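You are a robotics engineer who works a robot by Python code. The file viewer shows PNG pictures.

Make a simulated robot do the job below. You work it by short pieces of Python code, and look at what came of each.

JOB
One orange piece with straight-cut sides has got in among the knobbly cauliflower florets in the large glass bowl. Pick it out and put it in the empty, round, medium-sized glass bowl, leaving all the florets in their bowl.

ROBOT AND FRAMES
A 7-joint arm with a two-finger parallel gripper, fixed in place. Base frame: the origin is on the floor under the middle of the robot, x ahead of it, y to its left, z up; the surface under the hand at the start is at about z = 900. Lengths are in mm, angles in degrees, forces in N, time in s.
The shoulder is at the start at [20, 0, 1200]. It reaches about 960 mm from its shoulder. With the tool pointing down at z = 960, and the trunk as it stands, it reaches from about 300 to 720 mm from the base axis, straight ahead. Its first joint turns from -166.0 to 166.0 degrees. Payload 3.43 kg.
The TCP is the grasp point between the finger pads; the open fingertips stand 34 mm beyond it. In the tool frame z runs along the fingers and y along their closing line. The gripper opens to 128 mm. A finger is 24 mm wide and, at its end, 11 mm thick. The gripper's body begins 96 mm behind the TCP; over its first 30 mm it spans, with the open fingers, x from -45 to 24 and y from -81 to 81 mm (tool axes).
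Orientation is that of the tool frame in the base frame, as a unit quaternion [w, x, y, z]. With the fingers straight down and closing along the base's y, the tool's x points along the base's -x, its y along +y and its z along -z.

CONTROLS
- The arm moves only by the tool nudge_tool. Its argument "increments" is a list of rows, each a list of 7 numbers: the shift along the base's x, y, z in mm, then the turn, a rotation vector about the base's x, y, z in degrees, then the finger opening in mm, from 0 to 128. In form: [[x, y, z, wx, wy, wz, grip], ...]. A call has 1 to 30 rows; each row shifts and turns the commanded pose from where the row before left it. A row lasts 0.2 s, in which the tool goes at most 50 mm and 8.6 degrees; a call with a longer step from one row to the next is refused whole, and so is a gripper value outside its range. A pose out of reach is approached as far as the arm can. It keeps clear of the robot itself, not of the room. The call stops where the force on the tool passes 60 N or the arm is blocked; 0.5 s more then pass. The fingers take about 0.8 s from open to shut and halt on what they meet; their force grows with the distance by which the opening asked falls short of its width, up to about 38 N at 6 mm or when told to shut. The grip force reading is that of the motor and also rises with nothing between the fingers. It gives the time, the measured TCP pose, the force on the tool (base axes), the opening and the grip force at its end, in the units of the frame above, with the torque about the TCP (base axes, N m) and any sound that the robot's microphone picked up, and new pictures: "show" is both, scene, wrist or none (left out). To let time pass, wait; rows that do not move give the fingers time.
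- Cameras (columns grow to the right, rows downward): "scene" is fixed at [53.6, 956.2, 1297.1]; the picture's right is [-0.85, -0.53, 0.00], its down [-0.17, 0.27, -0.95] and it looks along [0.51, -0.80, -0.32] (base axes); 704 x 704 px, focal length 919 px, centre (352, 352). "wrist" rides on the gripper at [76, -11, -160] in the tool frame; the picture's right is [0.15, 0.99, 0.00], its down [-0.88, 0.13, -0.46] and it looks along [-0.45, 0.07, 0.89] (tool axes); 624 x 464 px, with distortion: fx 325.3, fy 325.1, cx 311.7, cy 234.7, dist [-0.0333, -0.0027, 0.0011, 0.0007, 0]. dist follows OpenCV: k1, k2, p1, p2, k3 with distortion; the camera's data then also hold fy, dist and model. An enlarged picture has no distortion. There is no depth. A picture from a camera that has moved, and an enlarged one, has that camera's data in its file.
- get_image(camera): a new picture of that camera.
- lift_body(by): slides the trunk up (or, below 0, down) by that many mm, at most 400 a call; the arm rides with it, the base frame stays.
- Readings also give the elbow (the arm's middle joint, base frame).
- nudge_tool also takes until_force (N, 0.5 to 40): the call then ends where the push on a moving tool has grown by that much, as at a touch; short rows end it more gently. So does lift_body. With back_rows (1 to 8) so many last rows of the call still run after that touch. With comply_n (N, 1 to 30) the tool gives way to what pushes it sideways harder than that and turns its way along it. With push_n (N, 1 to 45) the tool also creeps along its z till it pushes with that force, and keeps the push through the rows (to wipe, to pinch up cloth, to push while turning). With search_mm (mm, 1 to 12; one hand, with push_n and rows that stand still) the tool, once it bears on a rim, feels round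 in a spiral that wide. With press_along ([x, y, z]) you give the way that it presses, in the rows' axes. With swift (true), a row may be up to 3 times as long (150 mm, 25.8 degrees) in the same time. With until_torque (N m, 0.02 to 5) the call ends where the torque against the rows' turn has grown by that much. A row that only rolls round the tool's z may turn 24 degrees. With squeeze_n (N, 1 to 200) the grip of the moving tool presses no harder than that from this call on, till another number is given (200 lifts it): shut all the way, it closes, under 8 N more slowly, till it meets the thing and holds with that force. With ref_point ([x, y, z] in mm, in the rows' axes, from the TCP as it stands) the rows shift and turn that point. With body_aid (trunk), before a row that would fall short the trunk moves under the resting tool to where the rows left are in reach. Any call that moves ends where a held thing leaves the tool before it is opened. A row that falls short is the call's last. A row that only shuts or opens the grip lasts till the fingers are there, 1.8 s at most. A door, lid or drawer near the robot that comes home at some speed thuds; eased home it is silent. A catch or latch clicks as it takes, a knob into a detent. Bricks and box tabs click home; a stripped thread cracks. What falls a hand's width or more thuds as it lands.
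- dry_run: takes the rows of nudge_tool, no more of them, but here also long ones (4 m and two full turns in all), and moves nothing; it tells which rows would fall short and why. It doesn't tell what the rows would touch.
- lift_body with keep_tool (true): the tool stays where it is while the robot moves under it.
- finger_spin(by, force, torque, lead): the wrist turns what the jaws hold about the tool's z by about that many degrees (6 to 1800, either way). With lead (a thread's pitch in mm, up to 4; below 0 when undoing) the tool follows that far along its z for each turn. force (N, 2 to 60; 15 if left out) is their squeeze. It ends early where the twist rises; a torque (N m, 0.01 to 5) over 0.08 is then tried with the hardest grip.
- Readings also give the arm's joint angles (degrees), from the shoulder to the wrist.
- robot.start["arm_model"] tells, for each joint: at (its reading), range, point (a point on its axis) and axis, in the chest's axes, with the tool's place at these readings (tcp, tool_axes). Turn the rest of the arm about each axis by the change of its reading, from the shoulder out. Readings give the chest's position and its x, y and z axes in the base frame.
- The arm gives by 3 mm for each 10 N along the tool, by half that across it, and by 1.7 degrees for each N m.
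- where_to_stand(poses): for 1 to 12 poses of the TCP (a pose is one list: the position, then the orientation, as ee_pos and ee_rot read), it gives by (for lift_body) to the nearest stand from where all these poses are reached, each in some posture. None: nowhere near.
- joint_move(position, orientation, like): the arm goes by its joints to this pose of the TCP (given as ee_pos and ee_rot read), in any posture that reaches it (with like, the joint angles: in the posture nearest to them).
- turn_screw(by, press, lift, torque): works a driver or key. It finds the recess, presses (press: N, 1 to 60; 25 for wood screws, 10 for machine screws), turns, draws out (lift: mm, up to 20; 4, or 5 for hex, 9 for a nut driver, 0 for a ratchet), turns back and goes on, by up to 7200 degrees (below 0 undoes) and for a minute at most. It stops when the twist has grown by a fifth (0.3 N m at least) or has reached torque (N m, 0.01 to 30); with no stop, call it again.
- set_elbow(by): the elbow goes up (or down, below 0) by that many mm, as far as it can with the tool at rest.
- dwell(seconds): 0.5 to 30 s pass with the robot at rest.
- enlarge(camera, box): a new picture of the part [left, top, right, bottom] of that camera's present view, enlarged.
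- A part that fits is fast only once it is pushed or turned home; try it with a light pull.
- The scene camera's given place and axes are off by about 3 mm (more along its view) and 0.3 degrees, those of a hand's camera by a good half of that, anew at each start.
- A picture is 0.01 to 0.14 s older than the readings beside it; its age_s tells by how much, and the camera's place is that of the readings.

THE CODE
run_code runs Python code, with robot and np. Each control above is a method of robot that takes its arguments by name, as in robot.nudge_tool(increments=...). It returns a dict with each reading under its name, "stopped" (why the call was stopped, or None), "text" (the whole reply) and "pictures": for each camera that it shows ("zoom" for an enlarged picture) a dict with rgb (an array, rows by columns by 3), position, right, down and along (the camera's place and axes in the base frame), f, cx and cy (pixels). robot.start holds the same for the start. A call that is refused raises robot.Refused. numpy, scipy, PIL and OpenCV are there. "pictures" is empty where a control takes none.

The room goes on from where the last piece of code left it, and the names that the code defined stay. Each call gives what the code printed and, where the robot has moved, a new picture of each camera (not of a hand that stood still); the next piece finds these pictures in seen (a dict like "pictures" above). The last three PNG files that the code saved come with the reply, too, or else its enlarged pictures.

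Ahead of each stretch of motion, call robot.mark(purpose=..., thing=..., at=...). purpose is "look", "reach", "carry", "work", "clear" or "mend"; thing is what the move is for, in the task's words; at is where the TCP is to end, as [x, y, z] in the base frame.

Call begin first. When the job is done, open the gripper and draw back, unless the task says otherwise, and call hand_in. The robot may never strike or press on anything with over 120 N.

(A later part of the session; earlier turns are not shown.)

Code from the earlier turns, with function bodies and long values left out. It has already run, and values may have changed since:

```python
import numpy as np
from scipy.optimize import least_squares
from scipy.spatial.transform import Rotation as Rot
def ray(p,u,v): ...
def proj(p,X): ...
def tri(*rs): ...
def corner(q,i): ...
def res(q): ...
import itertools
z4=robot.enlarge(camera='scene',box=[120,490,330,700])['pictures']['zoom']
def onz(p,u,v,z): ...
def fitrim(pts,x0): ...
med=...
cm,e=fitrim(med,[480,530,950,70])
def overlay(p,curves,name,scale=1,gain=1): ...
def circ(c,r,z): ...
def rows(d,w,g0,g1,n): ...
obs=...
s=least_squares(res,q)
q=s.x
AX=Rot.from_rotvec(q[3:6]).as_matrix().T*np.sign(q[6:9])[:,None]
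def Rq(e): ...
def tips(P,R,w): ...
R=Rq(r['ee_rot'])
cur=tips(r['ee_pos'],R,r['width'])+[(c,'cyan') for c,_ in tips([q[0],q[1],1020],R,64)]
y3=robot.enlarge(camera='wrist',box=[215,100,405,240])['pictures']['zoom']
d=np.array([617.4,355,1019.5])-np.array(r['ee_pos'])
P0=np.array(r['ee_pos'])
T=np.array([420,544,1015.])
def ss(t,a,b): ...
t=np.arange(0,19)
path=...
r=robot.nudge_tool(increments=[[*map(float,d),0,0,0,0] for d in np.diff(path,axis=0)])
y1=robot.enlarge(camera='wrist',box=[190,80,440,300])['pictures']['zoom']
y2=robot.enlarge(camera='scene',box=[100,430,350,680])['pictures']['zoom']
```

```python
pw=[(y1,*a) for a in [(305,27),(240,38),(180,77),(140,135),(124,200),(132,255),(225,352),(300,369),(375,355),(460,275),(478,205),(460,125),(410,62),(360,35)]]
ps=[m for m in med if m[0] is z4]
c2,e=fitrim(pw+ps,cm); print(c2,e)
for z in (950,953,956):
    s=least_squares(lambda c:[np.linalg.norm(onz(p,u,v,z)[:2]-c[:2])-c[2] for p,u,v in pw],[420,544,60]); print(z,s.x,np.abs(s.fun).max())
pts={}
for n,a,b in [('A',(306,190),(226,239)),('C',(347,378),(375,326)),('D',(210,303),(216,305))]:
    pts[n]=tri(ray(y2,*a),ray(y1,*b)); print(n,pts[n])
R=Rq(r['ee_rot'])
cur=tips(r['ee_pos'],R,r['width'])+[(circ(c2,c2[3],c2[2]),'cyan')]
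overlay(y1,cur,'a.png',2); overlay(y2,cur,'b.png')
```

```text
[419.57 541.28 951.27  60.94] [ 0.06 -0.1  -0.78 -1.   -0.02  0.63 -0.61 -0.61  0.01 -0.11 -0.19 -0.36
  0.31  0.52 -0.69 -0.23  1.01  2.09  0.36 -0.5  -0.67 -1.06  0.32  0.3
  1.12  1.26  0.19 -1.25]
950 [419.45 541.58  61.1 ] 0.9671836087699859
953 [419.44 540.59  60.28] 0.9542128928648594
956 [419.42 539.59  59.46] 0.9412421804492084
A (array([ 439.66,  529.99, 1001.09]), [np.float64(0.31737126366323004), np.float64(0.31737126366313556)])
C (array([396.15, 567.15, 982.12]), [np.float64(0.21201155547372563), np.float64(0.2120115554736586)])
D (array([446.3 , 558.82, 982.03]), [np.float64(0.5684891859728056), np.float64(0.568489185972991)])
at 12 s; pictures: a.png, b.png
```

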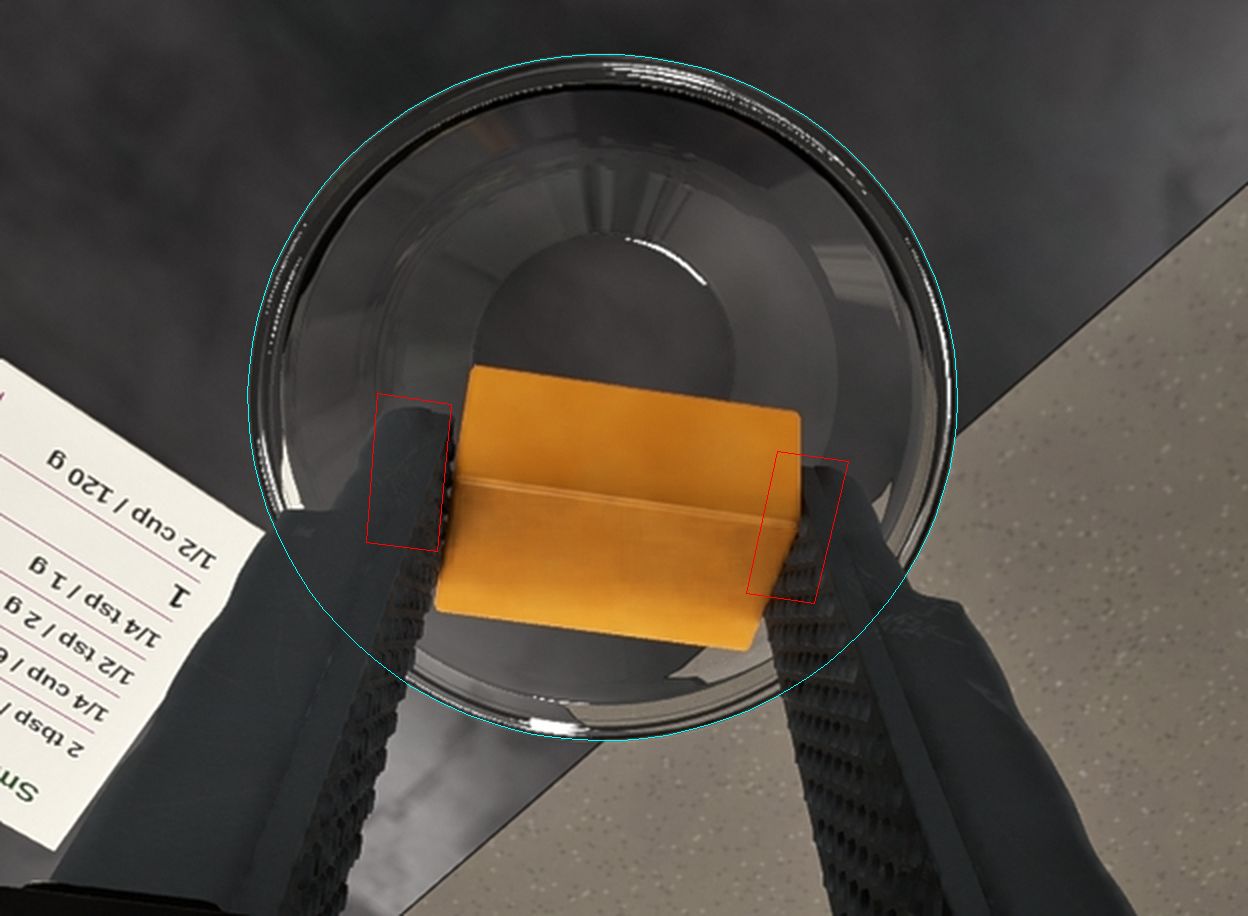

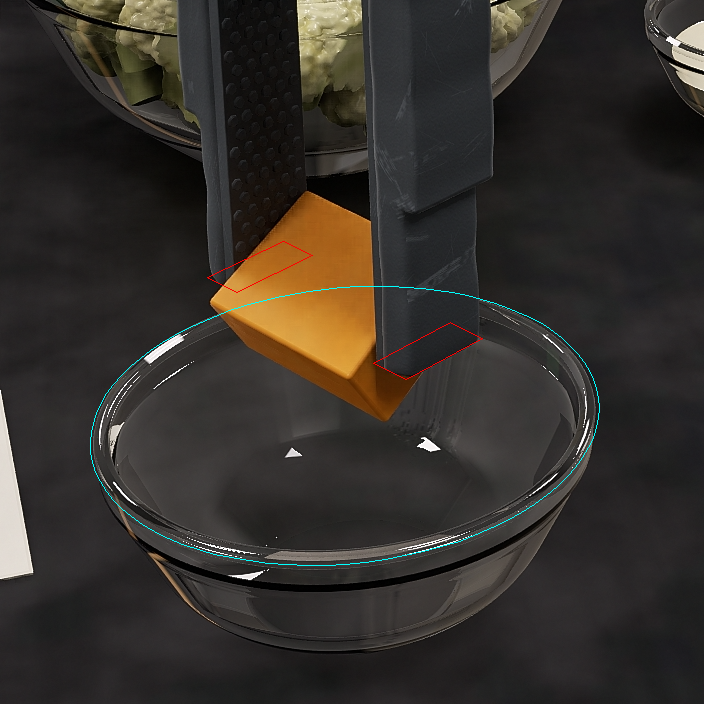

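```python
robot.mark(purpose='carry',thing='orange piece',at=[421.5,542,957])
inc=[[2.1/9,0,-5,0,0,0,0] for i in range(9)]+[[0,0,-3.5,0,0,0,0],[0,0,-2.5,0,0,0,0]]+[[0,0,-1.2,0,0,0,0]]*11
r=robot.nudge_tool(increments=inc,until_force=2); print(r['text'])
y1=robot.enlarge(camera='wrist',box=[190,80,440,300])['pictures']['zoom']
y2=robot.enlarge(camera='scene',box=[100,430,350,680])['pictures']['zoom']
```

```text
t: 16.7
ee_pos: [421.3, 543.9, 954.7]
ee_rot: [-0.001, -0.651, 0.759, 0.001]
ft_force: [-1.1, 0.0, 0.2]
moment: [0.02, -0.03, 0.01]
width: 49.3
grasp_force: 10.1
joint angles: [-45.7, 66.4, 19.1, 49.1, -18.8, 66.9, -20.0]
elbow: [250.2, 253.5, 1311.8]
joints allow a turn about the tool's z of: [210.0, -160.0]
trunk travel left (down, up): [-263.0, 61.0]
chest position: [-0.4, -0.6, 1200.4]
chest axes: [[1.0, 0.0, 0.0], [0.0, 1.0, 0.0], [0.0, 0.0, 1.0]]
stopped in row 21: the force on the tool changed by as much as was asked; the commanded pose now lies on the row's line, as far along as the tool got
at 17 s; pictures: scene, wrist, 027_zoom.png, 028_zoom.png
```

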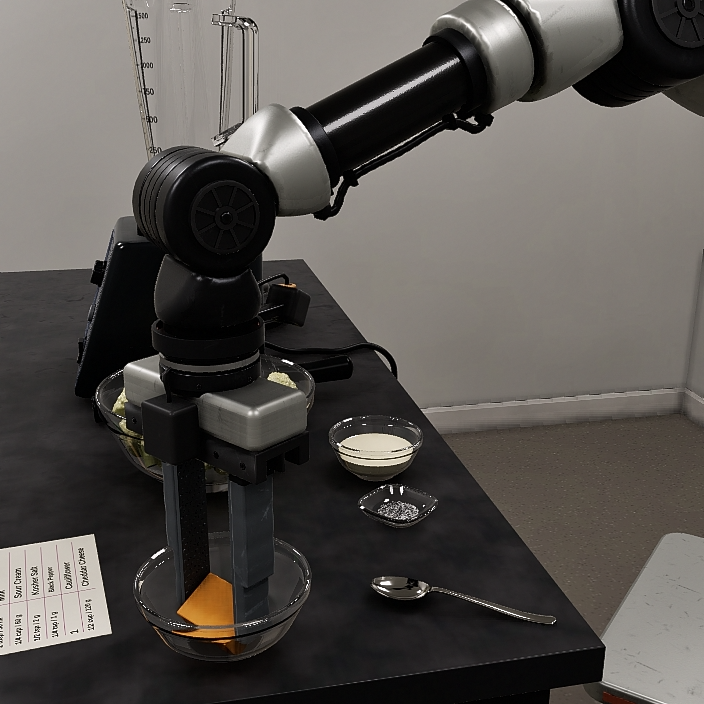

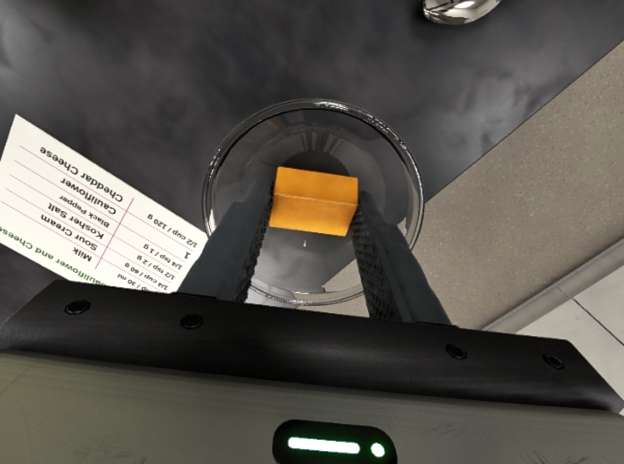

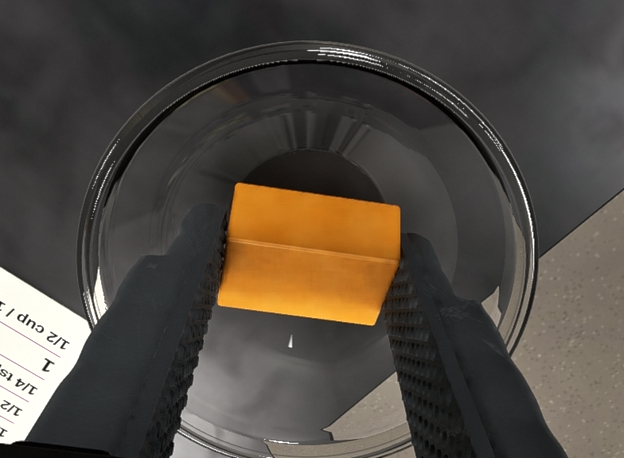

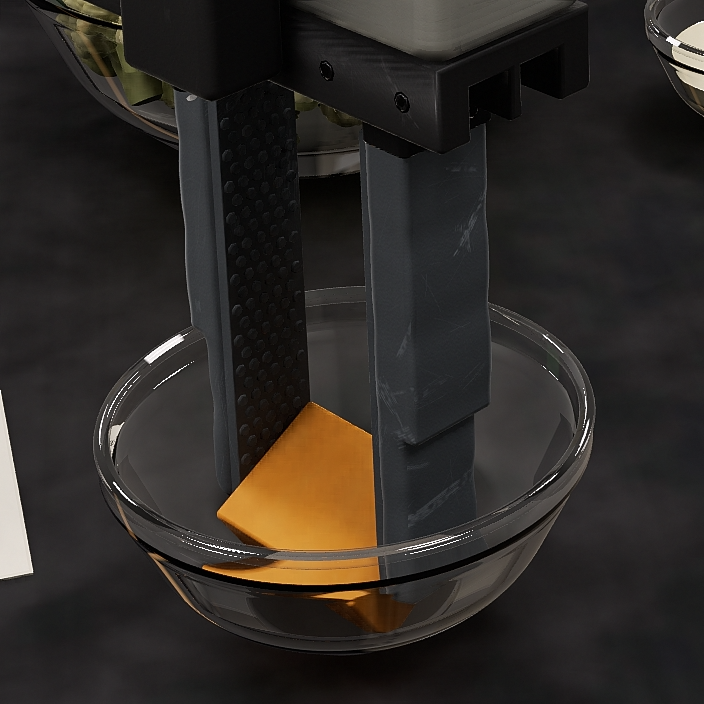

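```python
robot.mark(purpose='clear',thing='orange piece',at=[421,544,1095])
r=robot.nudge_tool(increments=[[0,0,0,0,0,0,55.5]]+rows([0,0,140],[0,0,0],55.5,55.5,9)); print(r['text'])
y1=robot.enlarge(camera='wrist',box=[190,40,440,260])['pictures']['zoom']
y2=robot.enlarge(camera='scene',box=[60,320,420,680])['pictures']['zoom']
```

```text
t: 19.4
ee_pos: [420.7, 543.6, 1095.9]
ee_rot: [0.0, -0.651, 0.759, 0.002]
ft_force: [0.3, 1.6, 0.2]
moment: [0.04, -0.05, 0.01]
width: 55.4
grasp_force: 0.2
joint angles: [-46.6, 59.0, 20.1, 40.3, -17.0, 82.7, -21.8]
elbow: [234.5, 243.0, 1355.9]
joints allow a turn about the tool's z of: [210.0, -160.0]
trunk travel left (down, up): [-263.0, 61.0]
chest position: [-0.4, -0.6, 1200.4]
chest axes: [[1.0, 0.0, 0.0], [0.0, 1.0, 0.0], [0.0, 0.0, 1.0]]
at 19 s; pictures: scene, wrist, 031_zoom.png, 032_zoom.png
```

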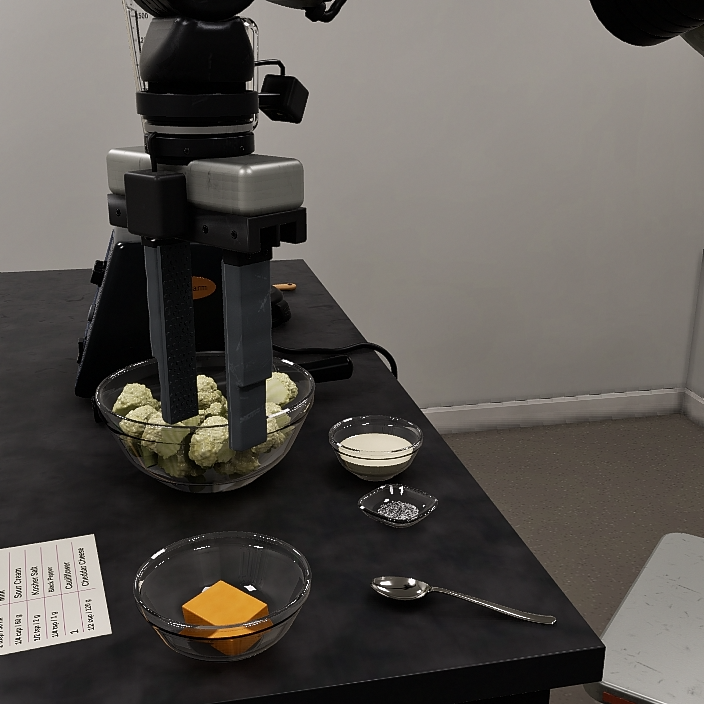

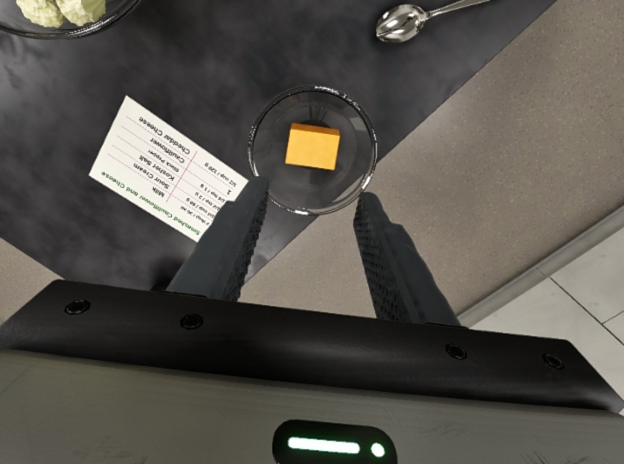

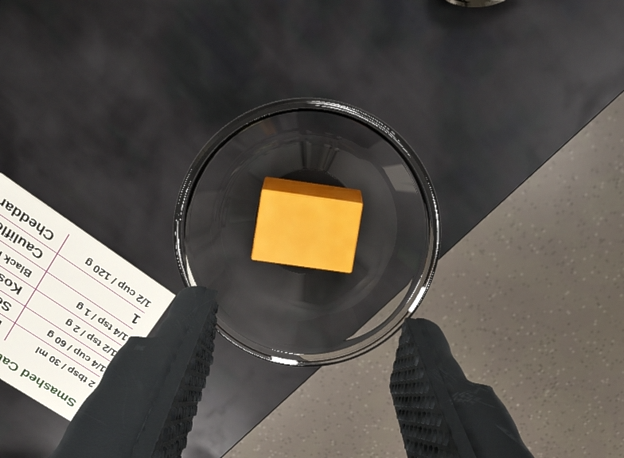

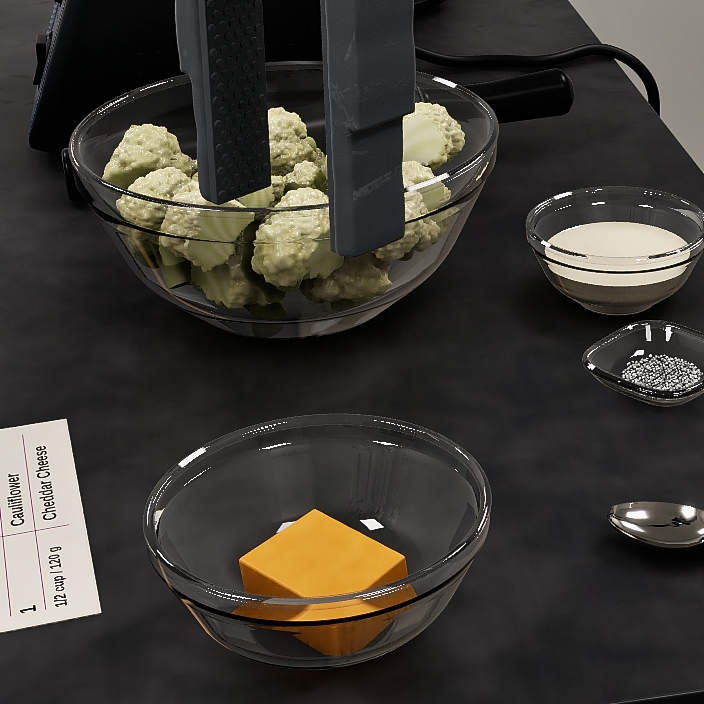

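Request:
hand_in()

```text
Handed in.
```

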